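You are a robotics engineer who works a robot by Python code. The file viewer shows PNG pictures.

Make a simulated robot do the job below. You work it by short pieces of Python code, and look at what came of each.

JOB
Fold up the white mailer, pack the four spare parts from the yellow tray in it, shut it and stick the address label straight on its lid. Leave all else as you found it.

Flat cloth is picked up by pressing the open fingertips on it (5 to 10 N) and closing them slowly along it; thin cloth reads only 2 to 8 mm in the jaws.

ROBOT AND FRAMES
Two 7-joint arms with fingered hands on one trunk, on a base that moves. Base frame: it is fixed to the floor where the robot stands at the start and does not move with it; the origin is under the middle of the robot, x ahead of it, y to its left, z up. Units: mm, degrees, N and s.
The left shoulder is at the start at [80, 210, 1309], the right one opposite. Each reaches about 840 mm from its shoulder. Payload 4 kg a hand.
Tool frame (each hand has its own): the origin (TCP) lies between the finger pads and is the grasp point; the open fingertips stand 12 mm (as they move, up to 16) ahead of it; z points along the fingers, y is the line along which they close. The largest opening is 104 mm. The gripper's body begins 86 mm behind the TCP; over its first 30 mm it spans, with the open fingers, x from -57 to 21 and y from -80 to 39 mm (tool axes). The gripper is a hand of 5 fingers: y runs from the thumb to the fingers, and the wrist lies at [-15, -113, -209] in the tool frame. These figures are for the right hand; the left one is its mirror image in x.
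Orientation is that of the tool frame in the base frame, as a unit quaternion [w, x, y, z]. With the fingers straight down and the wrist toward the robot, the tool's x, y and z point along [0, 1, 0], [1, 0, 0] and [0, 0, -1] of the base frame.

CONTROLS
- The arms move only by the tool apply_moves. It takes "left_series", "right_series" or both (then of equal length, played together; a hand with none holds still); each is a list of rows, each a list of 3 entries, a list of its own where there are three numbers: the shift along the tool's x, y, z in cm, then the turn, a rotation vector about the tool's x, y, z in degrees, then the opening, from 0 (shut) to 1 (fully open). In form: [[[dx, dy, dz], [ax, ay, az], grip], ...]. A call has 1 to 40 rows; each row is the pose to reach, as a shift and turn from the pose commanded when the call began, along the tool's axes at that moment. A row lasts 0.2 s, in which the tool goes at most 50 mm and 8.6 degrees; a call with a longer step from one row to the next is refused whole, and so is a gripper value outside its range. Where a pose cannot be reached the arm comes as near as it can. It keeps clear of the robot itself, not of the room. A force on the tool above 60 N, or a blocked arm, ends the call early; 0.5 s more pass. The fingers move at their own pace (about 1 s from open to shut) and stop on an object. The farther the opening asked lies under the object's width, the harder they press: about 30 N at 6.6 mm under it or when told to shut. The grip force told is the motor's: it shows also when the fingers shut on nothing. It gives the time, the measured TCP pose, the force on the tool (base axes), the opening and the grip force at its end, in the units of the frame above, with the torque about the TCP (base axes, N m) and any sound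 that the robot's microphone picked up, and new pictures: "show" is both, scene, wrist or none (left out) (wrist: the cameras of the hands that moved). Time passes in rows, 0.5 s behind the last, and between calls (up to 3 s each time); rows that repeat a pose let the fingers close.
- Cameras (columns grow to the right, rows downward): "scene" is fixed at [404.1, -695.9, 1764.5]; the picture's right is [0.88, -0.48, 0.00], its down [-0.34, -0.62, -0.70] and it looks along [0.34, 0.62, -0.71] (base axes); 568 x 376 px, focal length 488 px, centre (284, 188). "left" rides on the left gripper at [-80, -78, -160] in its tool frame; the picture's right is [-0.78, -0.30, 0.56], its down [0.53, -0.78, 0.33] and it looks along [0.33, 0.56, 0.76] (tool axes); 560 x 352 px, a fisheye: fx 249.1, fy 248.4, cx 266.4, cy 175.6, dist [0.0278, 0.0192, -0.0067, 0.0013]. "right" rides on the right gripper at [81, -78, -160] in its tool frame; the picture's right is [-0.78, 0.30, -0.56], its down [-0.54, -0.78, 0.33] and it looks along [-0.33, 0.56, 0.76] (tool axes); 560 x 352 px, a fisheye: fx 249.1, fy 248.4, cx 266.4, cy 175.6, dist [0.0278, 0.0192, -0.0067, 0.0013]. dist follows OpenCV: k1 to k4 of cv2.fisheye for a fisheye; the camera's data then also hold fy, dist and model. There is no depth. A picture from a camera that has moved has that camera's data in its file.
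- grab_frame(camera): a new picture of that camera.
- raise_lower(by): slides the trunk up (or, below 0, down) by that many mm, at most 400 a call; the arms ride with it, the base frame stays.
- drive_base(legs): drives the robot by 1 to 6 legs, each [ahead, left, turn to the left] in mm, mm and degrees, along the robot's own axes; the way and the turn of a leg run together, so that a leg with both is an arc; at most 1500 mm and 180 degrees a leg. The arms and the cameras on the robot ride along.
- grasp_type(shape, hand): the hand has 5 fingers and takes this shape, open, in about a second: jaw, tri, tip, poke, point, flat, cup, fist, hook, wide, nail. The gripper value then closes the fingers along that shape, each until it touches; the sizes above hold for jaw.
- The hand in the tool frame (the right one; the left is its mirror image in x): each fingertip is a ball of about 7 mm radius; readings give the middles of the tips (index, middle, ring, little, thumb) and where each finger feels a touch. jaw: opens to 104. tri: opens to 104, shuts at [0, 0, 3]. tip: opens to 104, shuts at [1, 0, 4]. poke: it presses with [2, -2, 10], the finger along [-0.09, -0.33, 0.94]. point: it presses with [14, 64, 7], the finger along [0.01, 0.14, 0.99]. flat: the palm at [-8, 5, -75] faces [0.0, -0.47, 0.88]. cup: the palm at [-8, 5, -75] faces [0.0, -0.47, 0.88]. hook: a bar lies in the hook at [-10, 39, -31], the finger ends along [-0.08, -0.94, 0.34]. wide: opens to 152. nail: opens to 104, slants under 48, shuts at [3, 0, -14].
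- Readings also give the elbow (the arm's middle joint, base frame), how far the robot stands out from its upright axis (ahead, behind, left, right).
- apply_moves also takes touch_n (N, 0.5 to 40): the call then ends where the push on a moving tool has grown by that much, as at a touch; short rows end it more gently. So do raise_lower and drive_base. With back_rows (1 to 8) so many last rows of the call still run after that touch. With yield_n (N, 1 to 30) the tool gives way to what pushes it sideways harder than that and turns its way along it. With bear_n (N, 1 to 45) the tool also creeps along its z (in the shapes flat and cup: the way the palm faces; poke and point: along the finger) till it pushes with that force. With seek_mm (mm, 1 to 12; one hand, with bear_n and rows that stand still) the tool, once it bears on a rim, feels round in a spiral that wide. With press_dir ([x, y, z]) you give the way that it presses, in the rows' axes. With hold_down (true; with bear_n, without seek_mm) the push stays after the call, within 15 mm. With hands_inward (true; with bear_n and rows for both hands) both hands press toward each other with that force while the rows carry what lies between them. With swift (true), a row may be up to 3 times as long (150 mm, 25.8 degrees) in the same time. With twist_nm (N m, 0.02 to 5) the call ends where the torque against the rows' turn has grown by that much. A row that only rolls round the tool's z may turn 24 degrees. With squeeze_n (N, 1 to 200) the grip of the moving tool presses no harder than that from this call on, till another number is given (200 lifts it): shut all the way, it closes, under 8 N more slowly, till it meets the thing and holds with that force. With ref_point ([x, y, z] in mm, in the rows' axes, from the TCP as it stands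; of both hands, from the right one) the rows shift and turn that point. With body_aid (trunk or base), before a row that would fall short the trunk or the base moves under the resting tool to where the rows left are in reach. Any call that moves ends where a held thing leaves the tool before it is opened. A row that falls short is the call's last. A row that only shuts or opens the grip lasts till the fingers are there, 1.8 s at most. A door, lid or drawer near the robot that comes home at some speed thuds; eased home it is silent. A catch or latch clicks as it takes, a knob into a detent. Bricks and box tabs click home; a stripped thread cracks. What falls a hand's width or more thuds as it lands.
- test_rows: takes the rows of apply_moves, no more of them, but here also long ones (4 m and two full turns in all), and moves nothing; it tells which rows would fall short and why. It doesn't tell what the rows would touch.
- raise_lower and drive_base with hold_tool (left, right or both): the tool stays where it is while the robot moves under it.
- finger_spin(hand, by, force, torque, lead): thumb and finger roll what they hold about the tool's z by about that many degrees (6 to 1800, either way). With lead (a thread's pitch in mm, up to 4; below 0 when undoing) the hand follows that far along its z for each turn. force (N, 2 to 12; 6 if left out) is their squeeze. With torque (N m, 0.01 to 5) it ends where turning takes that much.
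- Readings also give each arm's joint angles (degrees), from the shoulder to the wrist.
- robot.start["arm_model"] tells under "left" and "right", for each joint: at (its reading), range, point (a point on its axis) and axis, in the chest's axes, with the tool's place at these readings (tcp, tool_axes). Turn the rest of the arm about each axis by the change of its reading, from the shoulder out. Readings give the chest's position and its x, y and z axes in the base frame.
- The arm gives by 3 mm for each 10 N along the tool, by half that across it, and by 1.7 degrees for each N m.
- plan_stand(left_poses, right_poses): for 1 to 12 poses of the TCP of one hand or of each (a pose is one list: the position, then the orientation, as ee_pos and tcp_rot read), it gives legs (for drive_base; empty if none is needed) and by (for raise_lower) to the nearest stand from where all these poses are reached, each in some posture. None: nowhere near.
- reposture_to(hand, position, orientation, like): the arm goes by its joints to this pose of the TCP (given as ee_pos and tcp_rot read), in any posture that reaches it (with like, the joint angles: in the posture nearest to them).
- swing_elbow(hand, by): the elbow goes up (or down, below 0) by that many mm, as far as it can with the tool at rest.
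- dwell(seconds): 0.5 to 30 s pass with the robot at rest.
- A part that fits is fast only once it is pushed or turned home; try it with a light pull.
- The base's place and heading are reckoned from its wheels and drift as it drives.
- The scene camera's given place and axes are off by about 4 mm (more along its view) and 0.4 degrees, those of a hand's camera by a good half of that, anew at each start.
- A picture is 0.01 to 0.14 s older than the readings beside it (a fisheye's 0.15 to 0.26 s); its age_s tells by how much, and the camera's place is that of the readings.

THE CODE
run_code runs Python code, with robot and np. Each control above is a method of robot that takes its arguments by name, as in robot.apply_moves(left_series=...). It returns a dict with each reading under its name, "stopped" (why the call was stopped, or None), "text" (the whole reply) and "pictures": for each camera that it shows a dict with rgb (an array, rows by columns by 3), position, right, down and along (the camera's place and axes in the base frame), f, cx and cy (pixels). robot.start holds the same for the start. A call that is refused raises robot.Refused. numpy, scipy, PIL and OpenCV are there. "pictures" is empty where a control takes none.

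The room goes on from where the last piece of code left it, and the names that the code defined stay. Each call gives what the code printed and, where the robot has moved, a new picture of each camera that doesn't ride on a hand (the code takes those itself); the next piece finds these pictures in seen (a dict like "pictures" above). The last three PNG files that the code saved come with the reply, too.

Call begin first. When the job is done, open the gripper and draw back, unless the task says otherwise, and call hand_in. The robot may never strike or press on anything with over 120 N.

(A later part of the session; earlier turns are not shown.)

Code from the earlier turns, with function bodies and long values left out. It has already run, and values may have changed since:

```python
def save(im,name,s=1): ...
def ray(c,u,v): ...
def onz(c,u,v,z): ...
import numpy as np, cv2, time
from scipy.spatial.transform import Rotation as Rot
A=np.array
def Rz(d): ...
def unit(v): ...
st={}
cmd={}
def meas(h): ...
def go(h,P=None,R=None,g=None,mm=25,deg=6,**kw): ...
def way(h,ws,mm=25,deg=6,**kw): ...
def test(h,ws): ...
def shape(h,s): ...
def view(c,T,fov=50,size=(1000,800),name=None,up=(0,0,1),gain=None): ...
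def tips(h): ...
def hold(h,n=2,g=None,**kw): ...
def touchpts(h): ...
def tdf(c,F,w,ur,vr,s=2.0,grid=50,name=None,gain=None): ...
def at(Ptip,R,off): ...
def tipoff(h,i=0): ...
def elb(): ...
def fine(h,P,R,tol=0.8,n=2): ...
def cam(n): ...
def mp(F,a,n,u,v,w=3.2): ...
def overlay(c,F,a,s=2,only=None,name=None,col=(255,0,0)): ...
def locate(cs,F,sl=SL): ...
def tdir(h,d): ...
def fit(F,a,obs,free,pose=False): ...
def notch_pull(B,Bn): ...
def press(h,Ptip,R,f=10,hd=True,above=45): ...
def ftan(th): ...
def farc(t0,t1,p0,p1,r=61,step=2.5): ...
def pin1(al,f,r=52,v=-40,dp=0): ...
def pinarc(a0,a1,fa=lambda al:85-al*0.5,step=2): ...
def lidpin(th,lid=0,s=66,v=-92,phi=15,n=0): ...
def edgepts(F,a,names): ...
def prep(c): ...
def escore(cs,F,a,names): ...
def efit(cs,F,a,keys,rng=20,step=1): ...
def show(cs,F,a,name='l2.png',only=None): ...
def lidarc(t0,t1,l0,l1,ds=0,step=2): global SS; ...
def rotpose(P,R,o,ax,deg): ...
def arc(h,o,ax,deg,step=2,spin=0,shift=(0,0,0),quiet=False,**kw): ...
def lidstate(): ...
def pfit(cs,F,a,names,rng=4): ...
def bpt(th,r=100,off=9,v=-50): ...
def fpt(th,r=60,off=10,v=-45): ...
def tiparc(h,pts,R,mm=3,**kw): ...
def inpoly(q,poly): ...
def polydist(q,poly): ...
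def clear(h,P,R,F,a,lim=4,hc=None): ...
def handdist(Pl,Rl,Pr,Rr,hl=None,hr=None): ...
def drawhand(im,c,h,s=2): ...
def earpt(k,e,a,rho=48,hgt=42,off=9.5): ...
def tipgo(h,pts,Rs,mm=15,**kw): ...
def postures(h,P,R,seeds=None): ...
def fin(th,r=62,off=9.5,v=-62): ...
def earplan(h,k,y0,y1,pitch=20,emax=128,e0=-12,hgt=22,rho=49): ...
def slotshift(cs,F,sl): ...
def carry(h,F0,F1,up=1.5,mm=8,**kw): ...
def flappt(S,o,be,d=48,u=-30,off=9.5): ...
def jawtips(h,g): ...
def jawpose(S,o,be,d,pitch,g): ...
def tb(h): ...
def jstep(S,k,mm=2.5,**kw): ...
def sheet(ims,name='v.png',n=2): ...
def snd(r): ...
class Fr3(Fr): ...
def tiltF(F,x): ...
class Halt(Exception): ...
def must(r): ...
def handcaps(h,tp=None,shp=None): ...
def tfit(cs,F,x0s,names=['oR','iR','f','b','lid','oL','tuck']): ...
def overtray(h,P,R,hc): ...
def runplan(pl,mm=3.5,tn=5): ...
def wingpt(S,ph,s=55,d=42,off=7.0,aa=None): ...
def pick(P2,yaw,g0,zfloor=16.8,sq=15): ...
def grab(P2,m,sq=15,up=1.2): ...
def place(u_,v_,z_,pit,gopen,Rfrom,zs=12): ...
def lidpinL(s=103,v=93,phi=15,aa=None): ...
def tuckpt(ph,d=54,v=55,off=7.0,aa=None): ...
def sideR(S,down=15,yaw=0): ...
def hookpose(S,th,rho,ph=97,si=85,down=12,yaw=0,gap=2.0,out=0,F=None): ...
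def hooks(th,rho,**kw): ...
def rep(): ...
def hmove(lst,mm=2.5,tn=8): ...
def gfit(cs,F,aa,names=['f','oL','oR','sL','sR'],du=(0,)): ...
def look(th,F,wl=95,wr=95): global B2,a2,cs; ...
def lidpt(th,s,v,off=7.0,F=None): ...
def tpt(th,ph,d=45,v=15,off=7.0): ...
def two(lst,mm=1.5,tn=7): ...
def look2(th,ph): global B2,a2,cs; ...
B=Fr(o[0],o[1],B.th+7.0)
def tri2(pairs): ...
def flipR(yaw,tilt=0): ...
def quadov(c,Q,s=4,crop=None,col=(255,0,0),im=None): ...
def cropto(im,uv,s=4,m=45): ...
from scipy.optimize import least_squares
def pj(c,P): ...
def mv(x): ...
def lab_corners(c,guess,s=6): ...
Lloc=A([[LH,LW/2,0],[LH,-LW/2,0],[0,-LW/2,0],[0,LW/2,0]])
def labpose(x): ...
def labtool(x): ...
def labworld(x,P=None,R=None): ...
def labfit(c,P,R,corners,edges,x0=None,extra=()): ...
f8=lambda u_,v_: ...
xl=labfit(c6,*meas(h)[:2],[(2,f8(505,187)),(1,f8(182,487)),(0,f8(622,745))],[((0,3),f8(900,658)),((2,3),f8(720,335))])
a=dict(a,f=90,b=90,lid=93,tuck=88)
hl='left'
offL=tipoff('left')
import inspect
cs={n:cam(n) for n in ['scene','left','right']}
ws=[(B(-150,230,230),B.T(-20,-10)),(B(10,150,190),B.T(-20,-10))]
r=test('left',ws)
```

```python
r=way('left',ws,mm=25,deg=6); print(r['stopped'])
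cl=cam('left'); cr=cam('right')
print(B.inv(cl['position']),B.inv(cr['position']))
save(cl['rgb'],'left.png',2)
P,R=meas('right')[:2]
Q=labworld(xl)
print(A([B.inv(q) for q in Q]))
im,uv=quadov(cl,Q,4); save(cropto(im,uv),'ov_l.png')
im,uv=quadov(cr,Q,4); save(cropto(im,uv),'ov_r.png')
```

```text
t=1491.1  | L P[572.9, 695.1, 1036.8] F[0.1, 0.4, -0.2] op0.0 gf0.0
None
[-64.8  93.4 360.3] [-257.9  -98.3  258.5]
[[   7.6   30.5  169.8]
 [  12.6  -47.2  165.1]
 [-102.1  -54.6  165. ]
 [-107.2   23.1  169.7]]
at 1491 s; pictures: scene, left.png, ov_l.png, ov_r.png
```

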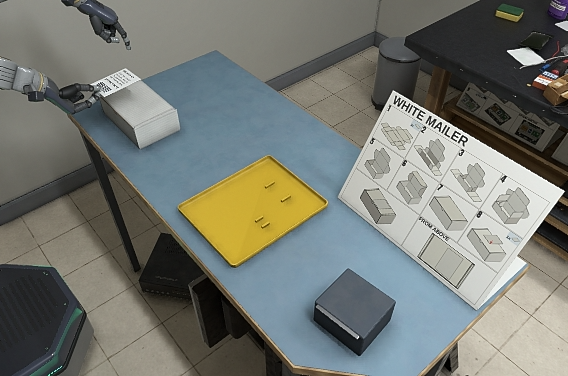

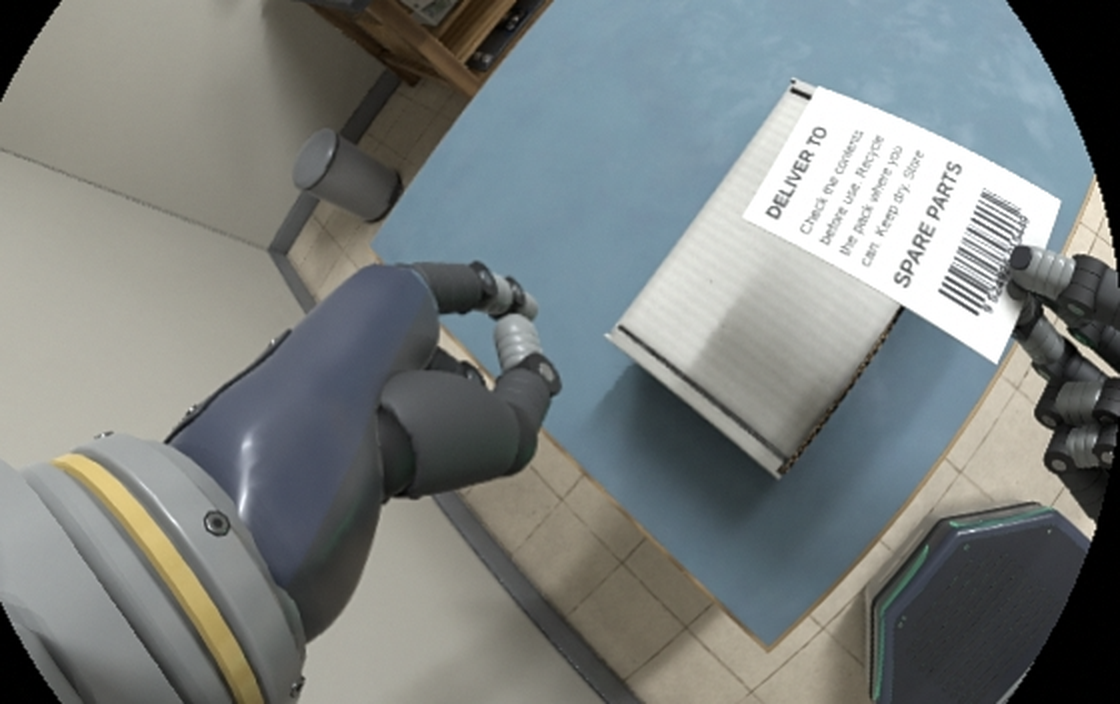

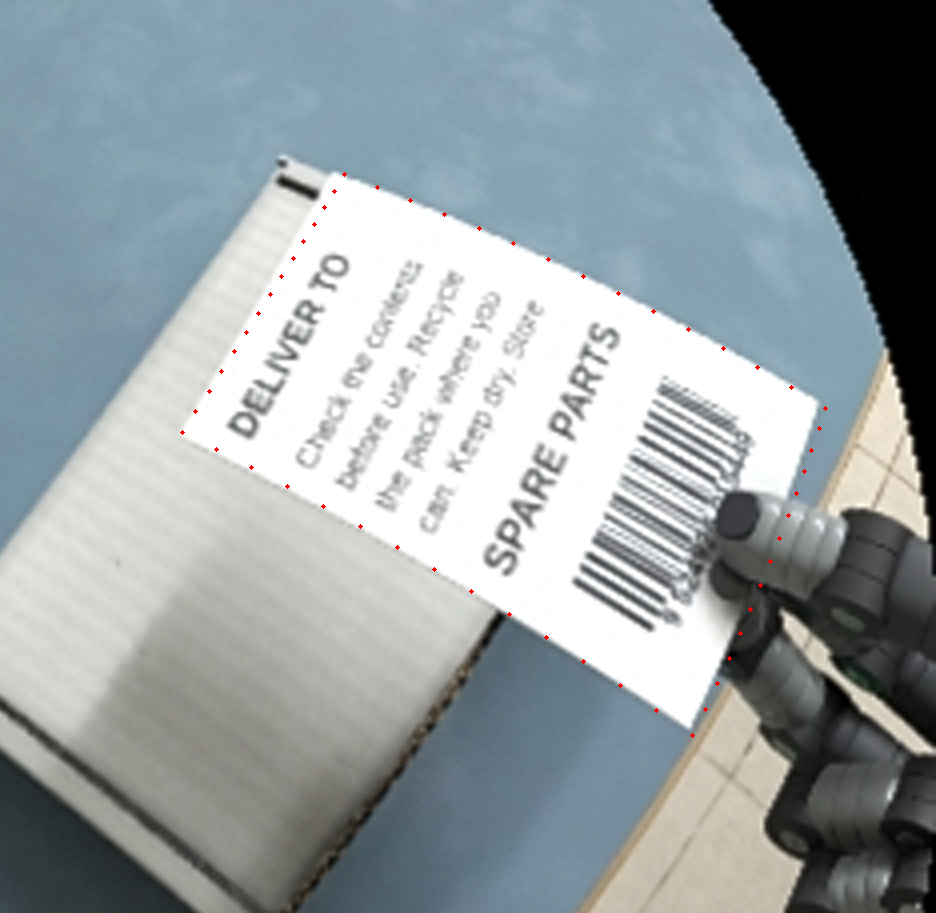

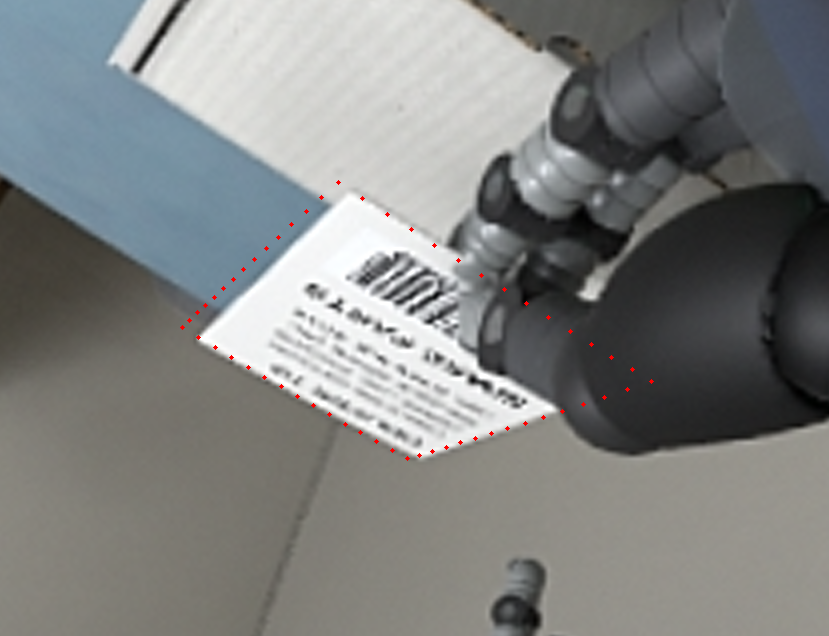

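```python
from scipy.ndimage import map_coordinates, gaussian_filter1d
def edgepts(c,Q,rng=5,n=24,thr=6,sgn=1,edges=(0,1,2,3),bright=None):
    g=c['rgb'].astype(float).min(2); out=[]
    ctr=pj(c,Q.mean(0))
    for i in edges:
        j=(i+1)%4
        for t in np.linspace(.06,.94,n):
            p=Q[i]*(1-t)+Q[j]*t; u=pj(c,p); d=unit(pj(c,p+0.01*(Q[j]-Q[i]))-u); nn=A([-d[1],d[0]])
            if nn@(u-ctr)<0: nn=-nn
            s=np.arange(-rng,rng+.01,.25); prof=0
            for k in (-1,0,1):
                xy=u[None]+s[:,None]*nn+k*d; prof=prof+map_coordinates(g,[xy[:,1],xy[:,0]],order=1,mode='nearest')/3
            gr=-sgn*gaussian_filter1d(prof,2,order=1)*4; k=np.argmax(gr)
            if gr[k]<thr or k<2 or k>len(s)-3: continue
            if bright is not None and prof[max(k-7,0)]<bright: continue
            dk=0.5*(gr[k-1]-gr[k+1])/(gr[k-1]-2*gr[k]+gr[k+1])
            out.append((c,(i,j),u+(s[k]+dk*.25)*nn))
    return out
def edres(Q,pts):
    out=[]
    for cc,(i,j),uv,d in pts:
        n=unit(np.cross(Q[i]-cc['position'],Q[j]-cc['position'])); out.append(250*(n@d))
    return A(out)
def withdir(pts): return [(cc,e,uv,unit(A(ray(cc,*uv)).reshape(-1)[-3:])) for cc,e,uv in pts]
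def labauto(cams,x0,P=None,R=None,rngs=(5,3,2),br=(225,200)):
    if P is None: P,R=meas('right')[:2]
    x=A(x0,float)
    for rg in rngs:
        Q=labworld(x,P,R); pts=[]
        for cc,b_ in zip(cams,br): pts+=withdir(edgepts(cc,Q,rg,bright=b_))
        def res(x):
            o_,R_=labpose(x); return np.r_[edres(labworld(x,P,R),pts),((A([0,0,3.])-o_)@R_[:,2])/1.0]
        s_=least_squares(res,x,loss='soft_l1',f_scale=.5); x=s_.x
    print('n',len(pts),'rms',np.sqrt(np.mean(s_.fun**2)).round(2),'x',x.round(1)); return x
xa=labauto([cl,cr],xl); xb=labauto([cl],xl); xc=labauto([cr],xl,br=(200,))
for x in (xa,xb,xc): print(A([B.inv(q) for q in labworld(x)]).round(1).tolist())
Q=labworld(xa)
im,uv=quadov(cl,Q,4); save(cropto(im,uv),'ov_l.png')
im,uv=quadov(cr,Q,4); save(cropto(im,uv),'ov_r.png')
tdf(cl,B,75,(-90,90),(-130,130),s=4,grid=20,name='td.png');
```

```text
n 133 rms 0.48 x [ 0.9  1.8 -1.3  3.4 -5.6  3.4]
n 84 rms 0.22 x [ 0.8  1.5 -1.3  3.3 -5.8  3.5]
n 71 rms 0.45 x [-3.7  3.8  0.2  1.3 -6.1  3.3]
[[8.2, 31.4, 169.7], [14.5, -46.2, 165.4], [-100.1, -55.4, 164.3], [-106.4, 22.2, 168.6]]
[[8.1, 31.7, 170.5], [14.5, -45.9, 166.3], [-100.1, -55.3, 164.7], [-106.5, 22.3, 168.8]]
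[[9.3, 36.2, 167.1], [15.7, -41.6, 165.6], [-98.9, -50.9, 163.5], [-105.3, 26.9, 165.0]]
at 1491 s; pictures: ov_l.png, ov_r.png, td.png
```

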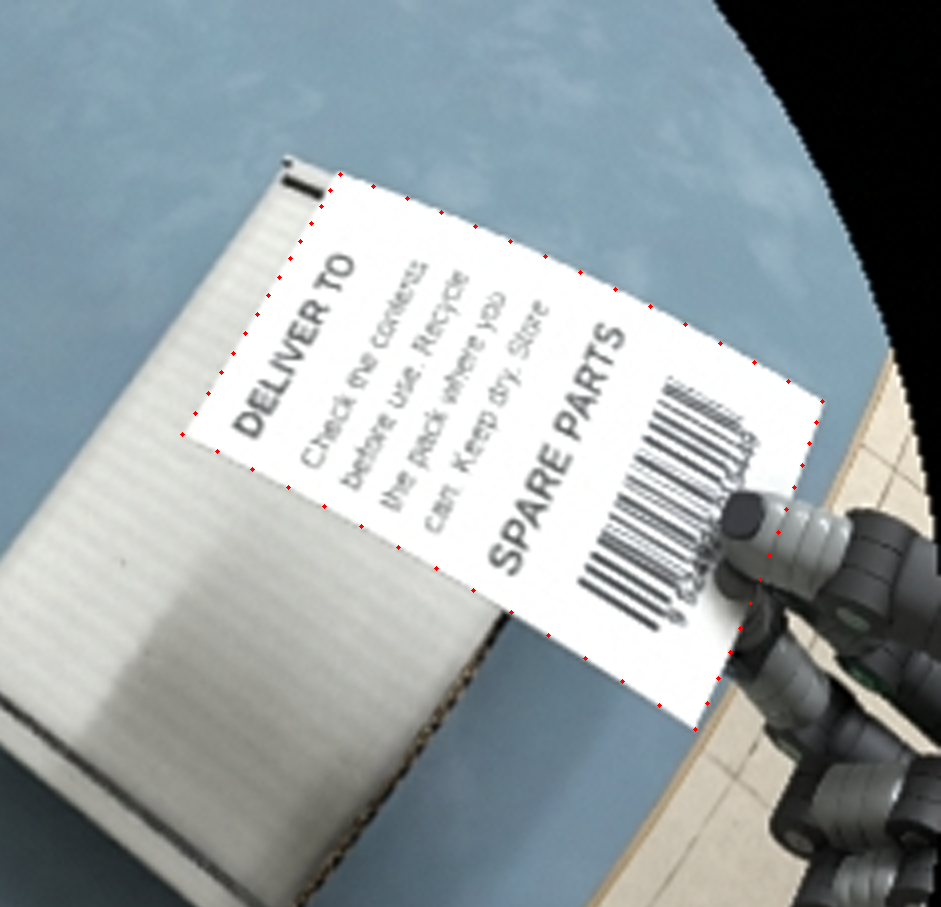

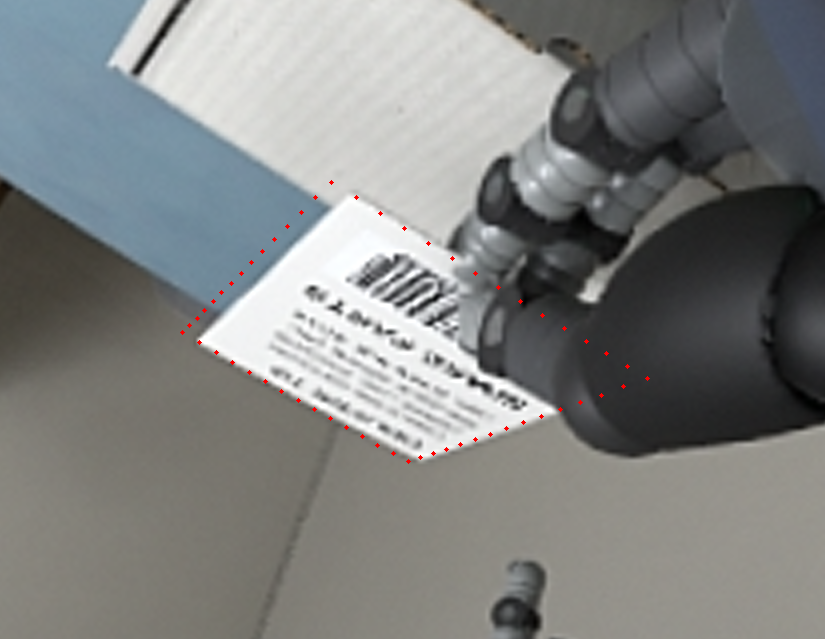

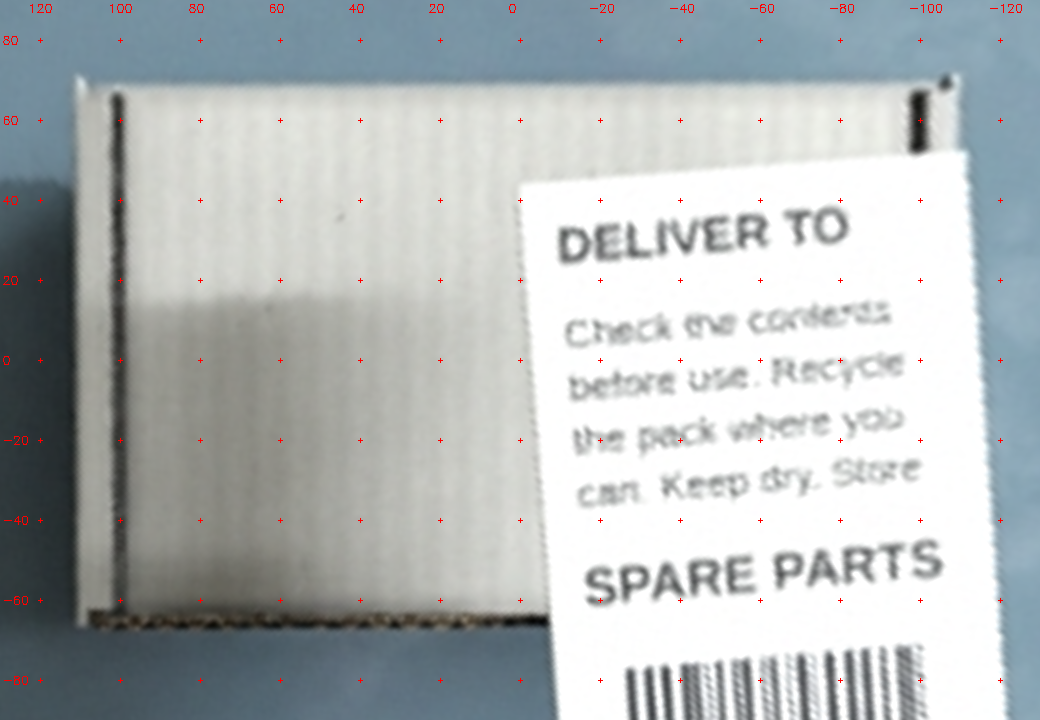

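```python
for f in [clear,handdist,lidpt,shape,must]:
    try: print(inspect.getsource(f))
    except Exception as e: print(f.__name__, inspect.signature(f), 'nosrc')
print(st['right_fingertips'], st['left_fingertips'])
xl=xa.copy(); xl[3]=2.6
def labtarget(uf,vc,zf,tilt,x=None,yaw=0,roll=0):
    "tool pose that puts the label's far edge middle at B(uf,vc,zf), sloping down to the far side"
    x=xl if x is None else x
    Rl=B.R@Rz(yaw)@Rot.from_euler('y',tilt,degrees=True).as_matrix()@Rot.from_euler('x',roll,degrees=True).as_matrix()
    o_,R_=labpose(x); Rt=Rl@R_.T
    far=o_+R_@A([115,0,0.]); return B(uf,vc,zf)-Rt@far, Rt
Pt,Rt=labtarget(61,-15,77,15)
print(B.inv(Pt),Rt.round(2)); print(A([B.inv(q) for q in labworld(xl,Pt,Rt)]))
print(A([B.inv(Pt+Rt@A(t)) for t in st['right_fingertips']]))
P1,R1=labtarget(61,-15,112,15)
print(test('right',[(P1,R1),(Pt,Rt),(Pt-B.R[:,0]*60,Rt)])['text'])
vw=view(cs['left'],B(-102,-16,167),fov=40,name='side.png')
```

```text
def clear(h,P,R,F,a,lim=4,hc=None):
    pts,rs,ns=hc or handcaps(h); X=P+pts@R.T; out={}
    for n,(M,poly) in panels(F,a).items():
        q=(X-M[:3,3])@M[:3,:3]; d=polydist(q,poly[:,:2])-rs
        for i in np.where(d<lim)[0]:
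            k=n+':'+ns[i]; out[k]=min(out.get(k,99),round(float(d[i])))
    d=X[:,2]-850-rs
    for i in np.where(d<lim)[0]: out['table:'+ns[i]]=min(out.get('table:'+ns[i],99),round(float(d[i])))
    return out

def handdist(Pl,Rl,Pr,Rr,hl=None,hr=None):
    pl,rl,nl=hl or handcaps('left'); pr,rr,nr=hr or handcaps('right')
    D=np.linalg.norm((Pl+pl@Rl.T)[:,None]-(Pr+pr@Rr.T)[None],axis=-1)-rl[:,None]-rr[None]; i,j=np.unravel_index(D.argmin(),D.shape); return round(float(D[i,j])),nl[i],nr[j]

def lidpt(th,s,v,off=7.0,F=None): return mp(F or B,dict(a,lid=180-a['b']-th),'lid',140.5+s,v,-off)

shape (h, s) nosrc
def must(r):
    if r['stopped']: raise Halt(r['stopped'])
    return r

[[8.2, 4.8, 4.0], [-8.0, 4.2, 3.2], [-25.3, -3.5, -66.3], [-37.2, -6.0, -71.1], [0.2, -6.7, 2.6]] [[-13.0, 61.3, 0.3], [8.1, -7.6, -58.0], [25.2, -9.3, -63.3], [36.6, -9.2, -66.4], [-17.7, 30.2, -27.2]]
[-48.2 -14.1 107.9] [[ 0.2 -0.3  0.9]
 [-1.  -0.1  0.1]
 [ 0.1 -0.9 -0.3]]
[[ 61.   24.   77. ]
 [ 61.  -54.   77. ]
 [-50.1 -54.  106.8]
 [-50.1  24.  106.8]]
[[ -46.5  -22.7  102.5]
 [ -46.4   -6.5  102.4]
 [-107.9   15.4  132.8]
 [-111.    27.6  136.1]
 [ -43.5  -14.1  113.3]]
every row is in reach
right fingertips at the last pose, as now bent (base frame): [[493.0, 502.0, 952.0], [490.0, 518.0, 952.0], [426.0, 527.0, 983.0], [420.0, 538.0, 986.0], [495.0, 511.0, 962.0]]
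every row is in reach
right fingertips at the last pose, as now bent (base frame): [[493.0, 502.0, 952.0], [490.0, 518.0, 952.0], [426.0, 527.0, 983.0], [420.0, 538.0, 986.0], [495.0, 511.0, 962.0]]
at 1491 s; pictures: scene, side.png
```

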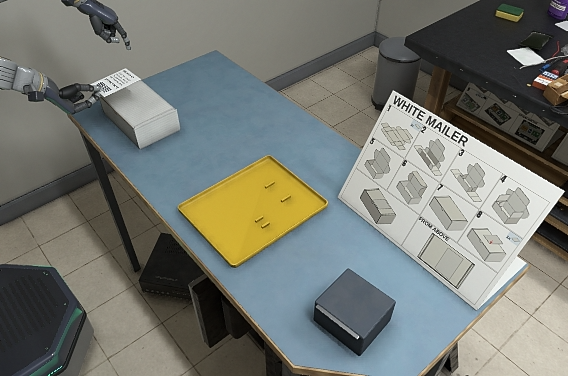

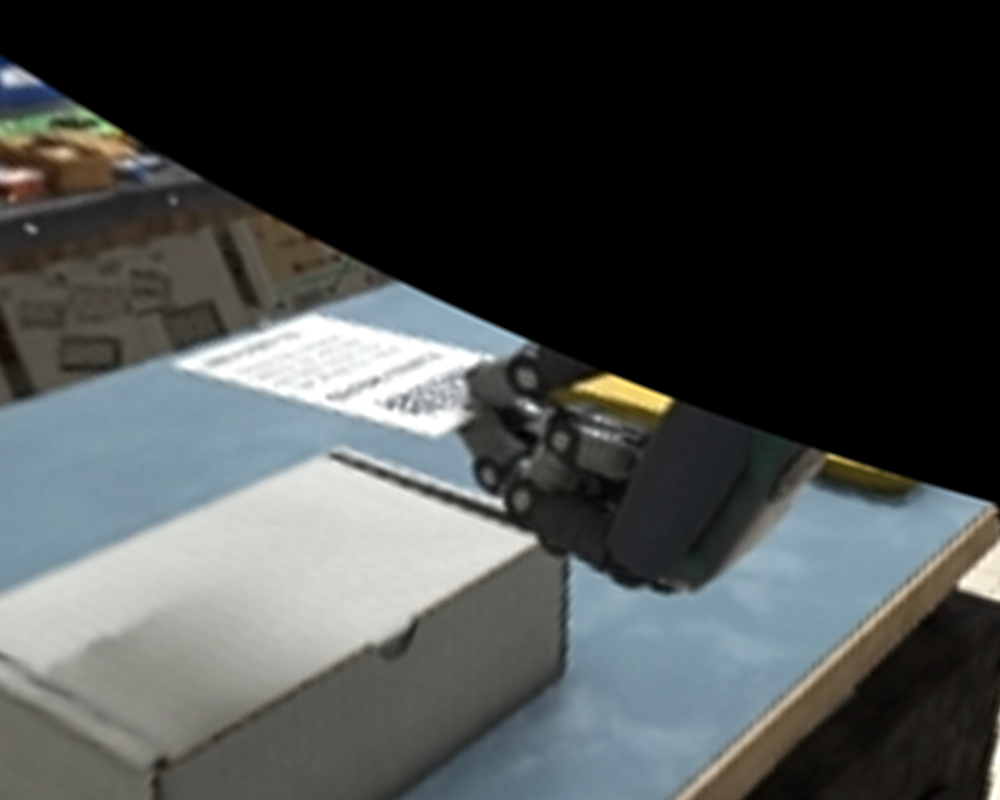

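```python
print(clear('right',Pt,Rt,B,a,lim=15)); print(handdist(*cmd['left'],P1,R1))
P1,R1=labtarget(61,-15,107,15)
r=go('right',P1,R1,mm=10,deg=3); fine('right',P1,R1)
cl=cam('left'); cr=cam('right')
xb=labauto([cl],xa); xc=labauto([cr],xc,br=(200,))
for x in (xb,xc): print(A([B.inv(q) for q in labworld(x)]).round(1).tolist())
Q=labworld(xb)
save(cl['rgb'],'left.png',2)
im,uv=quadov(cr,labworld(xc),4); save(cropto(im,uv,m=70),'ov_r.png')
tdf(cl,B,75,(-90,90),(-130,130),s=4,grid=20,name='td.png');
```

```text
{'f:f01': 12, 'f:f02': 13, 'f:f11': 11, 'f:f12': 12}
(93, 'cam', 'wrist')
t=1493.9  | R P[548.8, 520.3, 987.3] F[-0.1, -0.8, 0.5] op0.0 gf8.7 touch[[552.6, 513.0, 986.8], [551.4, 529.2, 986.5], None, None, [551.5, 518.9, 987.2]]
n 84 rms 0.23 x [ 1.1  0.9 -0.6  3.3 -5.6  3.7]
n 69 rms 0.28 x [-4.4  2.2  0.4  1.8 -6.2  3.2]
[[62.1, 24.0, 107.9], [62.2, -54.0, 106.9], [-49.0, -54.5, 136.2], [-49.1, 23.5, 137.1]]
[[63.1, 28.4, 106.1], [63.2, -49.6, 107.4], [-48.3, -49.2, 135.5], [-48.4, 28.8, 134.2]]
at 1494 s; pictures: scene, left.png, ov_r.png, td.png
```

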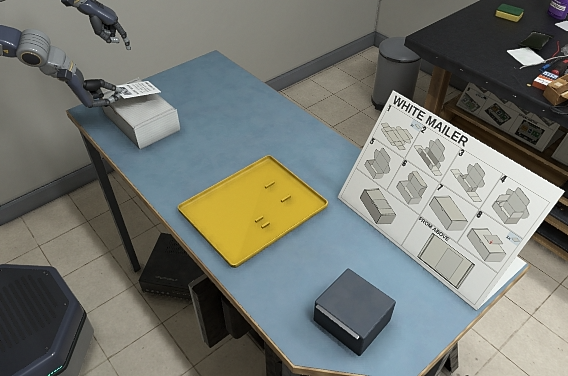

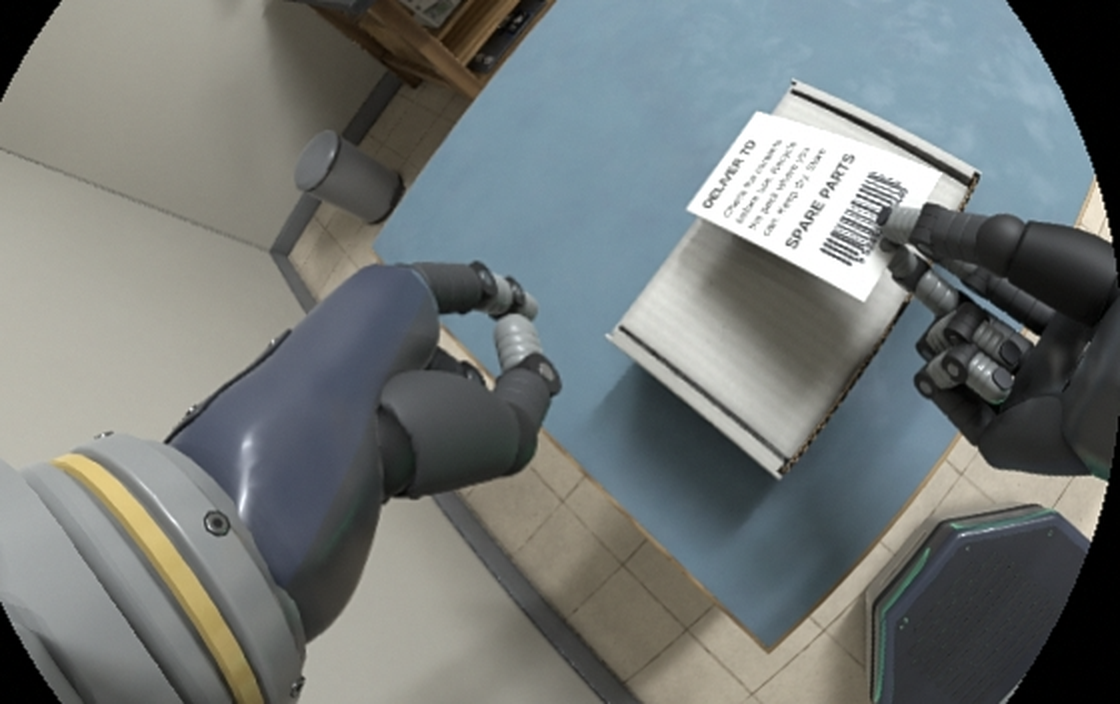

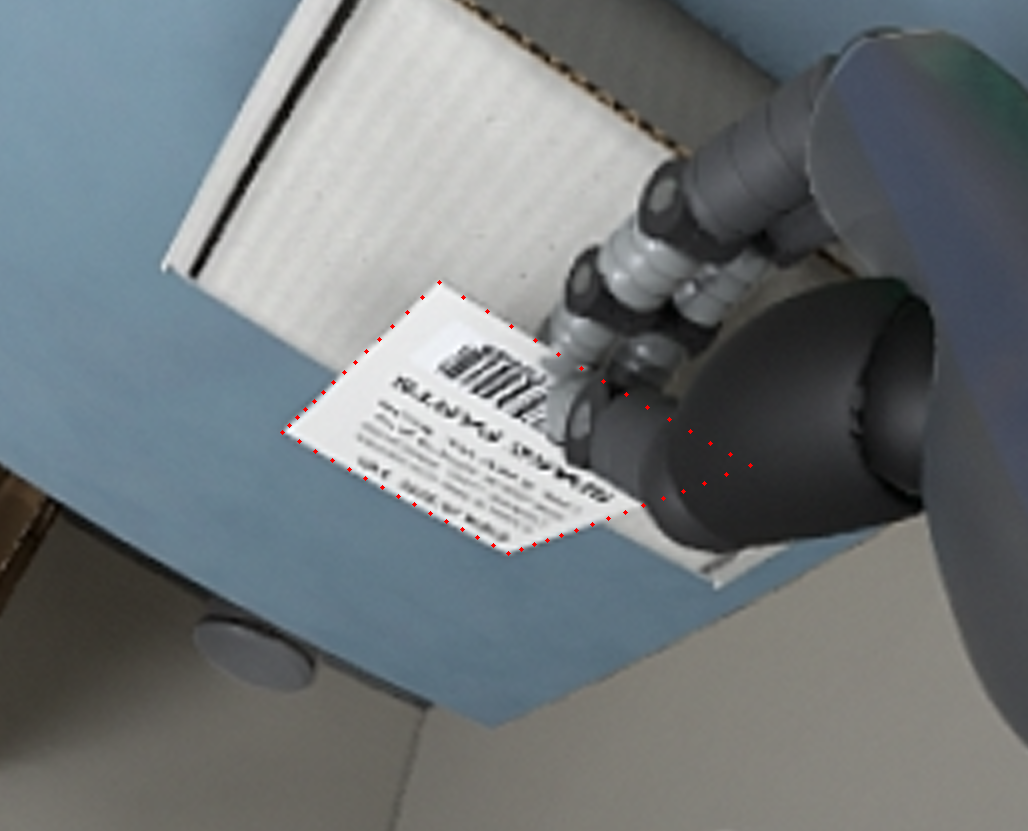

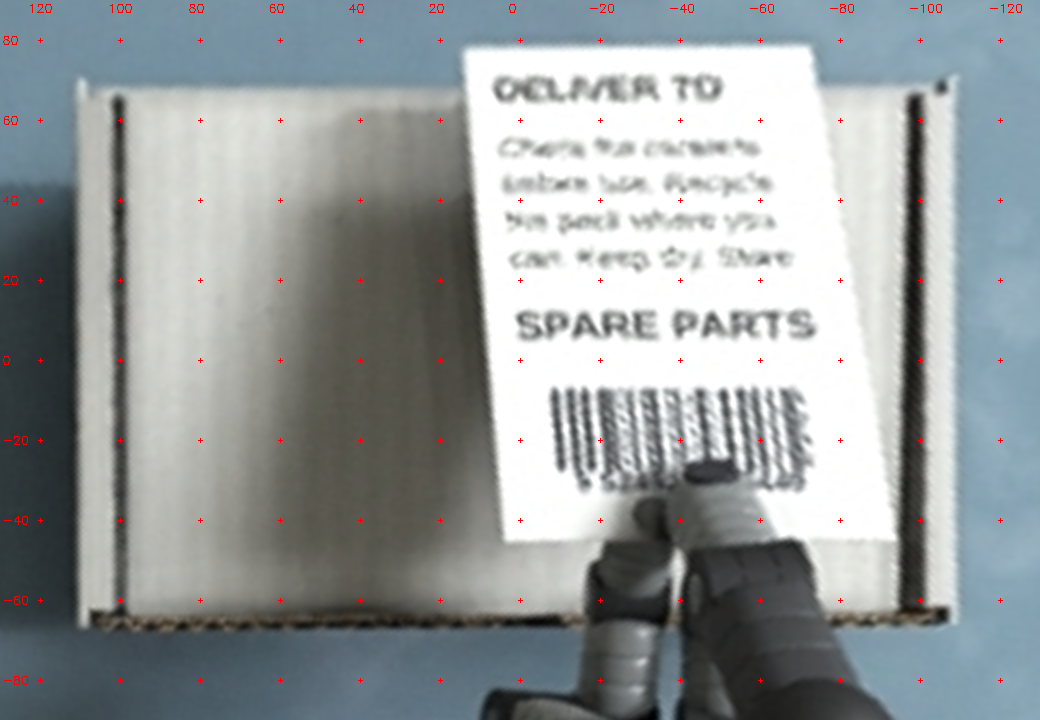

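```python
def labB(x): return A([B.inv(q) for q in labworld(x)]).round(1).tolist()
def lookl(tag=''):
    global cl,cr,xb,xc
    cl=cam('left'); cr=cam('right')
    xb=labauto([cl],xb,rngs=(3,2)); xc=labauto([cr],xc,br=(200,),rngs=(3,2))
    print(tag,'L',labB(xb)); print(tag,'R',labB(xc))
for zf in (90,82):
    P1,R1=labtarget(60.3,-15,zf,15)
    r=go('right',P1,R1,mm=4,deg=3); lookl(zf)
save(cl['rgb'],'left.png',2)
im,uv=quadov(cr,labworld(xc),4); save(cropto(im,uv,m=70),'ov_r.png')
tdf(cl,B,76.5,(-90,90),(-130,130),s=4,grid=20,name='td.png');
```

```text
t=1495.1  | R P[548.9, 523.7, 972.1] F[0.4, -1.1, -0.5] op0.0 gf8.7 touch[[552.6, 515.9, 971.4], [550.8, 532.6, 971.8], None, None, [552.2, 522.7, 971.6]]
n 83 rms 0.13 x [ 2.9  1.1 -1.4  3.3 -6.1  3.8]
n 71 rms 0.45 x [-2.6  4.  -0.7  2.1 -6.3  3.2]
90 L [[62.0, 25.8, 93.3], [62.2, -52.2, 92.1], [-49.1, -53.0, 121.1], [-49.3, 25.0, 122.3]]
90 R [[62.0, 30.2, 89.4], [62.0, -47.8, 90.0], [-49.3, -47.7, 118.8], [-49.4, 30.3, 118.2]]
t=1495.8  | R P[547.9, 522.1, 963.8] F[0.9, 0.3, 0.7] op0.0 gf9.4 touch[[552.4, 514.6, 963.4], [550.1, 530.7, 963.7], None, None, [550.8, 521.3, 963.5]]
n 83 rms 0.1 x [ 1.8  0.6  0.3  3.3 -6.5  3.9]
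n 71 rms 0.61 x [-3.5  5.1  1.7  2.  -6.2  3.2]
82 L [[62.6, 25.7, 85.6], [63.0, -52.2, 84.3], [-48.5, -53.3, 112.6], [-48.9, 24.7, 113.9]]
82 R [[62.6, 29.4, 78.9], [62.6, -48.5, 79.7], [-48.7, -48.3, 108.6], [-48.8, 29.7, 107.8]]
at 1496 s; pictures: scene, left.png, ov_r.png, td.png
```

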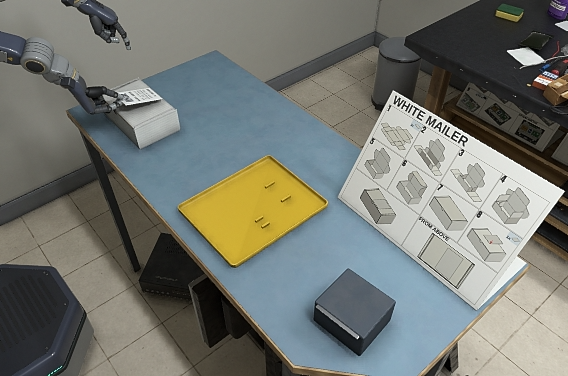

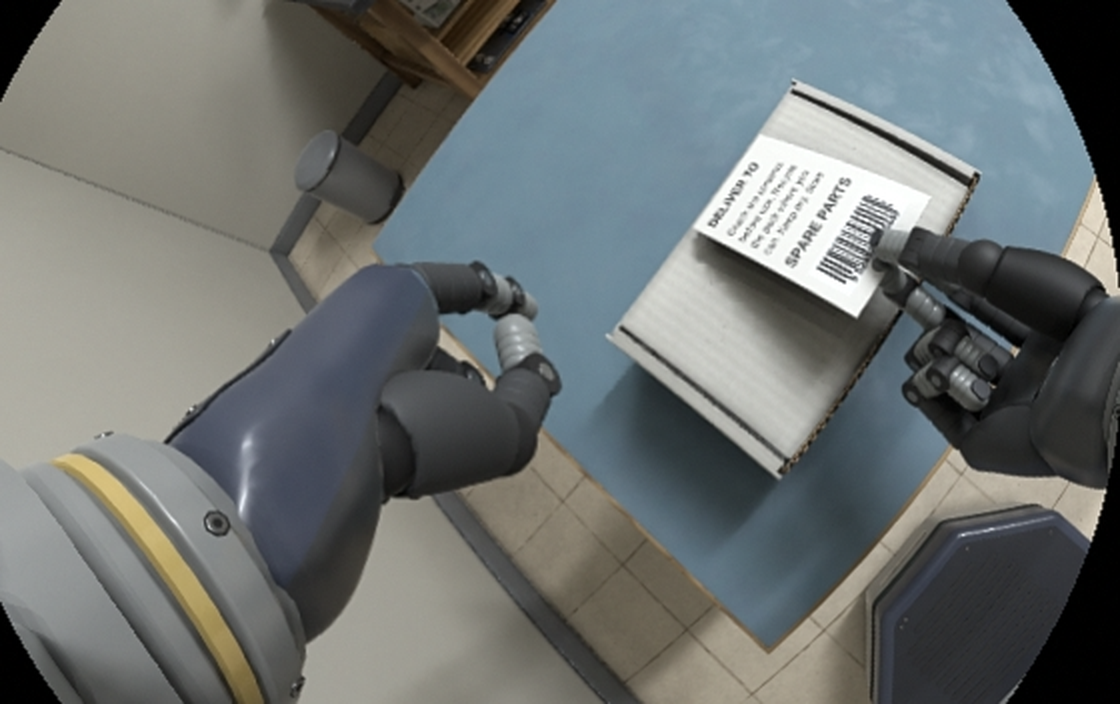

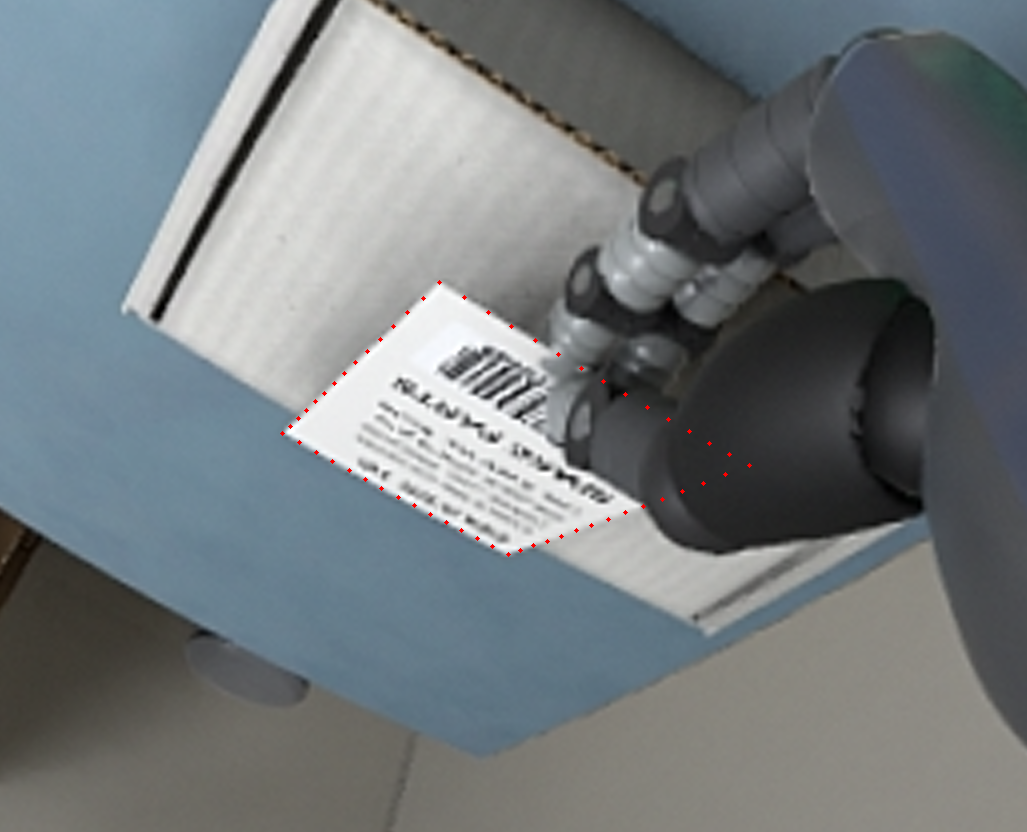

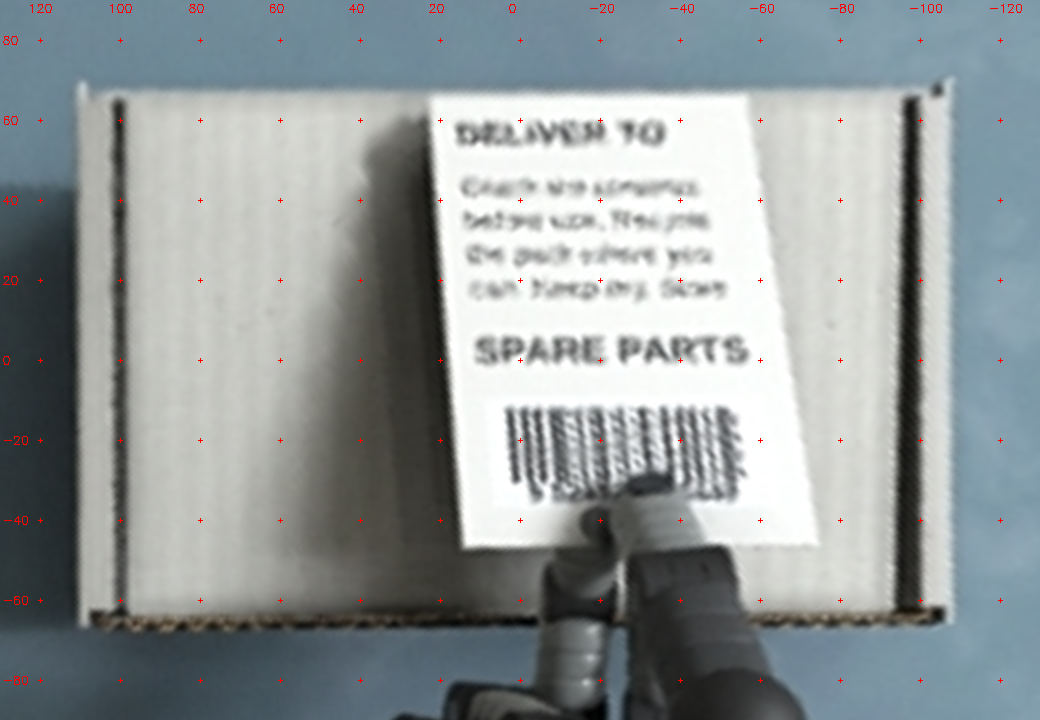

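```python
P1,R1=labtarget(58.8,-16,77.5,15)
r=go('right',P1,R1,mm=2,deg=3); hold('right',3); lookl('a')
print(B.inv(meas('right')[0]))
im,uv=quadov(cr,labworld(xc),4); save(cropto(im,uv,m=70),'ov_r.png')
tdf(cl,B,76.5,(-90,90),(-130,130),s=4,grid=20,name='td.png');
```

```text
t=1496.9  | R P[546.9, 522.8, 958.4] F[0.1, -0.5, -0.3] op0.0 gf9.0 touch[[550.9, 514.7, 958.2], [548.0, 531.1, 958.1], None, None, [550.2, 522.0, 958.0]]
t=1497.6  | R P[547.0, 522.8, 958.4] F[0.2, 0.0, 0.4] op0.0 gf8.9 touch[[551.0, 514.8, 957.7], [548.5, 531.8, 957.4], None, None, [550.4, 523.7, 958.5]]
    left_mean force: [0.12, -0.13, -0.19]
    right_mean force: [0.02, 0.05, 0.11]
n 84 rms 0.2 x [ 1.6  1.8 -1.1  3.5 -5.9  3.7]
n 70 rms 0.27 x [-1.6  2.3 -1.2  1.5 -6.7  3. ]
a L [[59.8, 26.8, 78.3], [60.2, -51.2, 76.9], [-50.9, -52.2, 106.5], [-51.3, 25.8, 107.9]]
a R [[60.1, 28.7, 77.6], [60.3, -49.3, 79.2], [-51.2, -49.1, 107.4], [-51.4, 28.9, 105.8]]
[-49.4 -11.6 108.4]
at 1498 s; pictures: scene, ov_r.png, td.png
```

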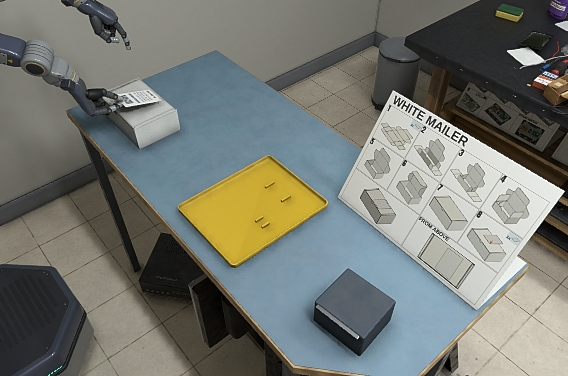

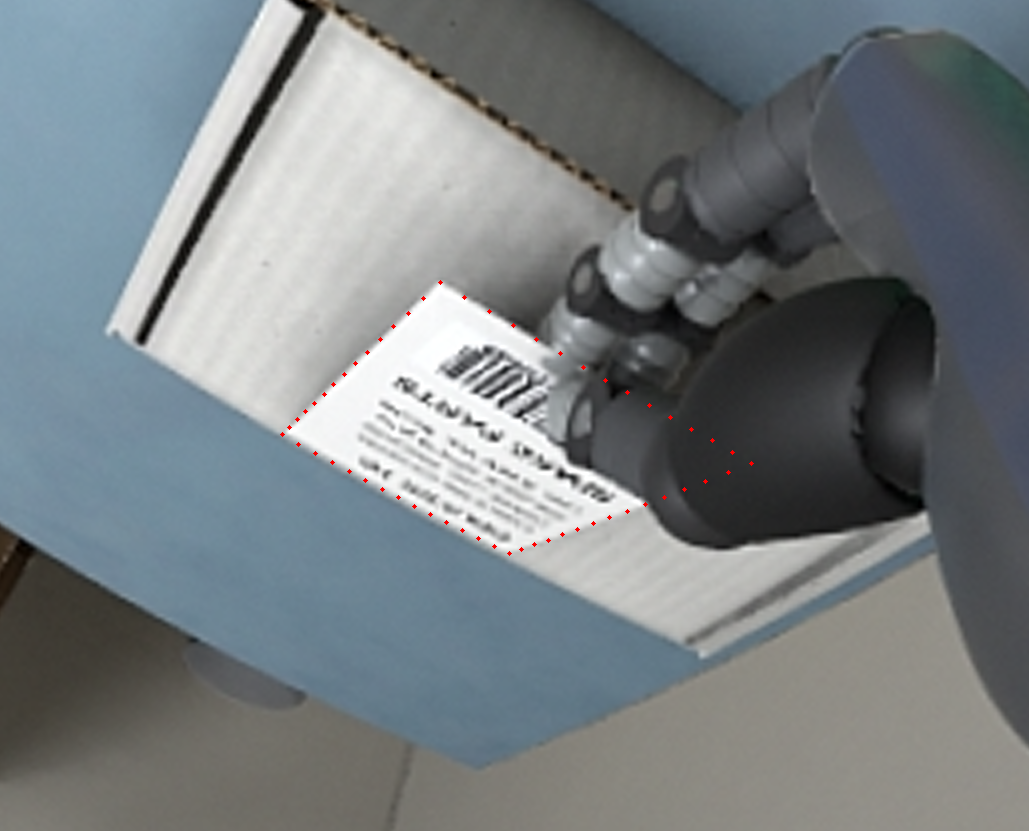

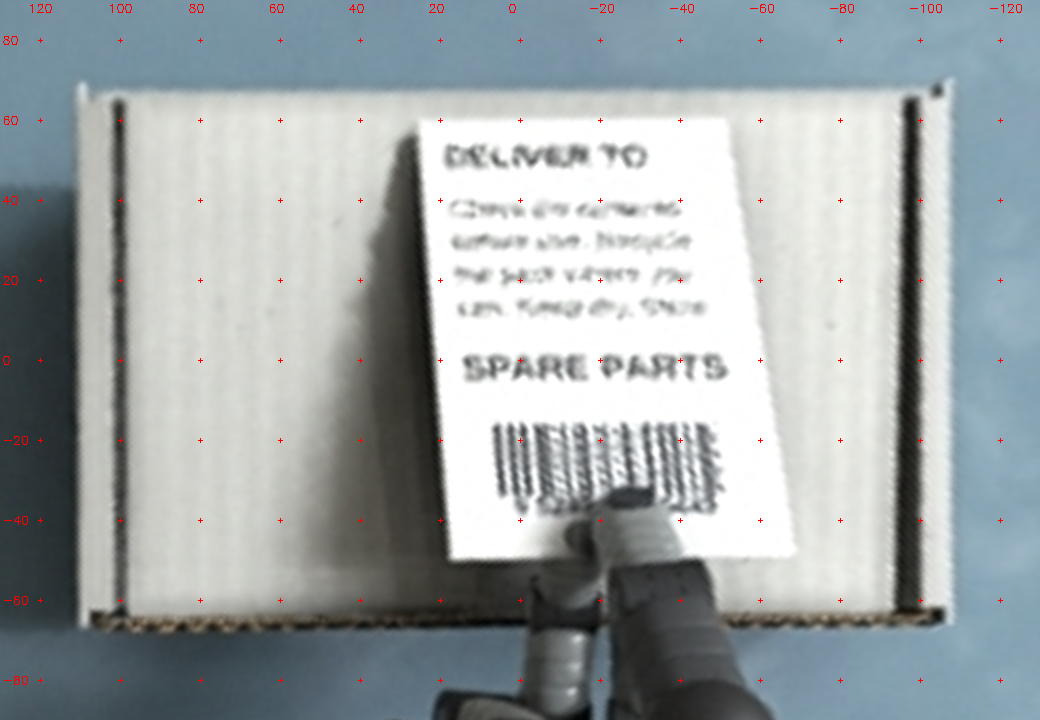

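```python
print(B.inv(cr['position']),B.inv(cl['position']))
im1=tdf(cr,B,76.5,(-90,90),(-130,130),s=4,grid=20,name='td_r.png');
vw=view(cl,B(30,-10,80),fov=35,name='vl.png',up=tuple(B.R[:,0]))
```

```text
[-180.7  -79.7  244.4] [-64.8  93.3 359.9]
at 1498 s; pictures: td_r.png, vl.png
```

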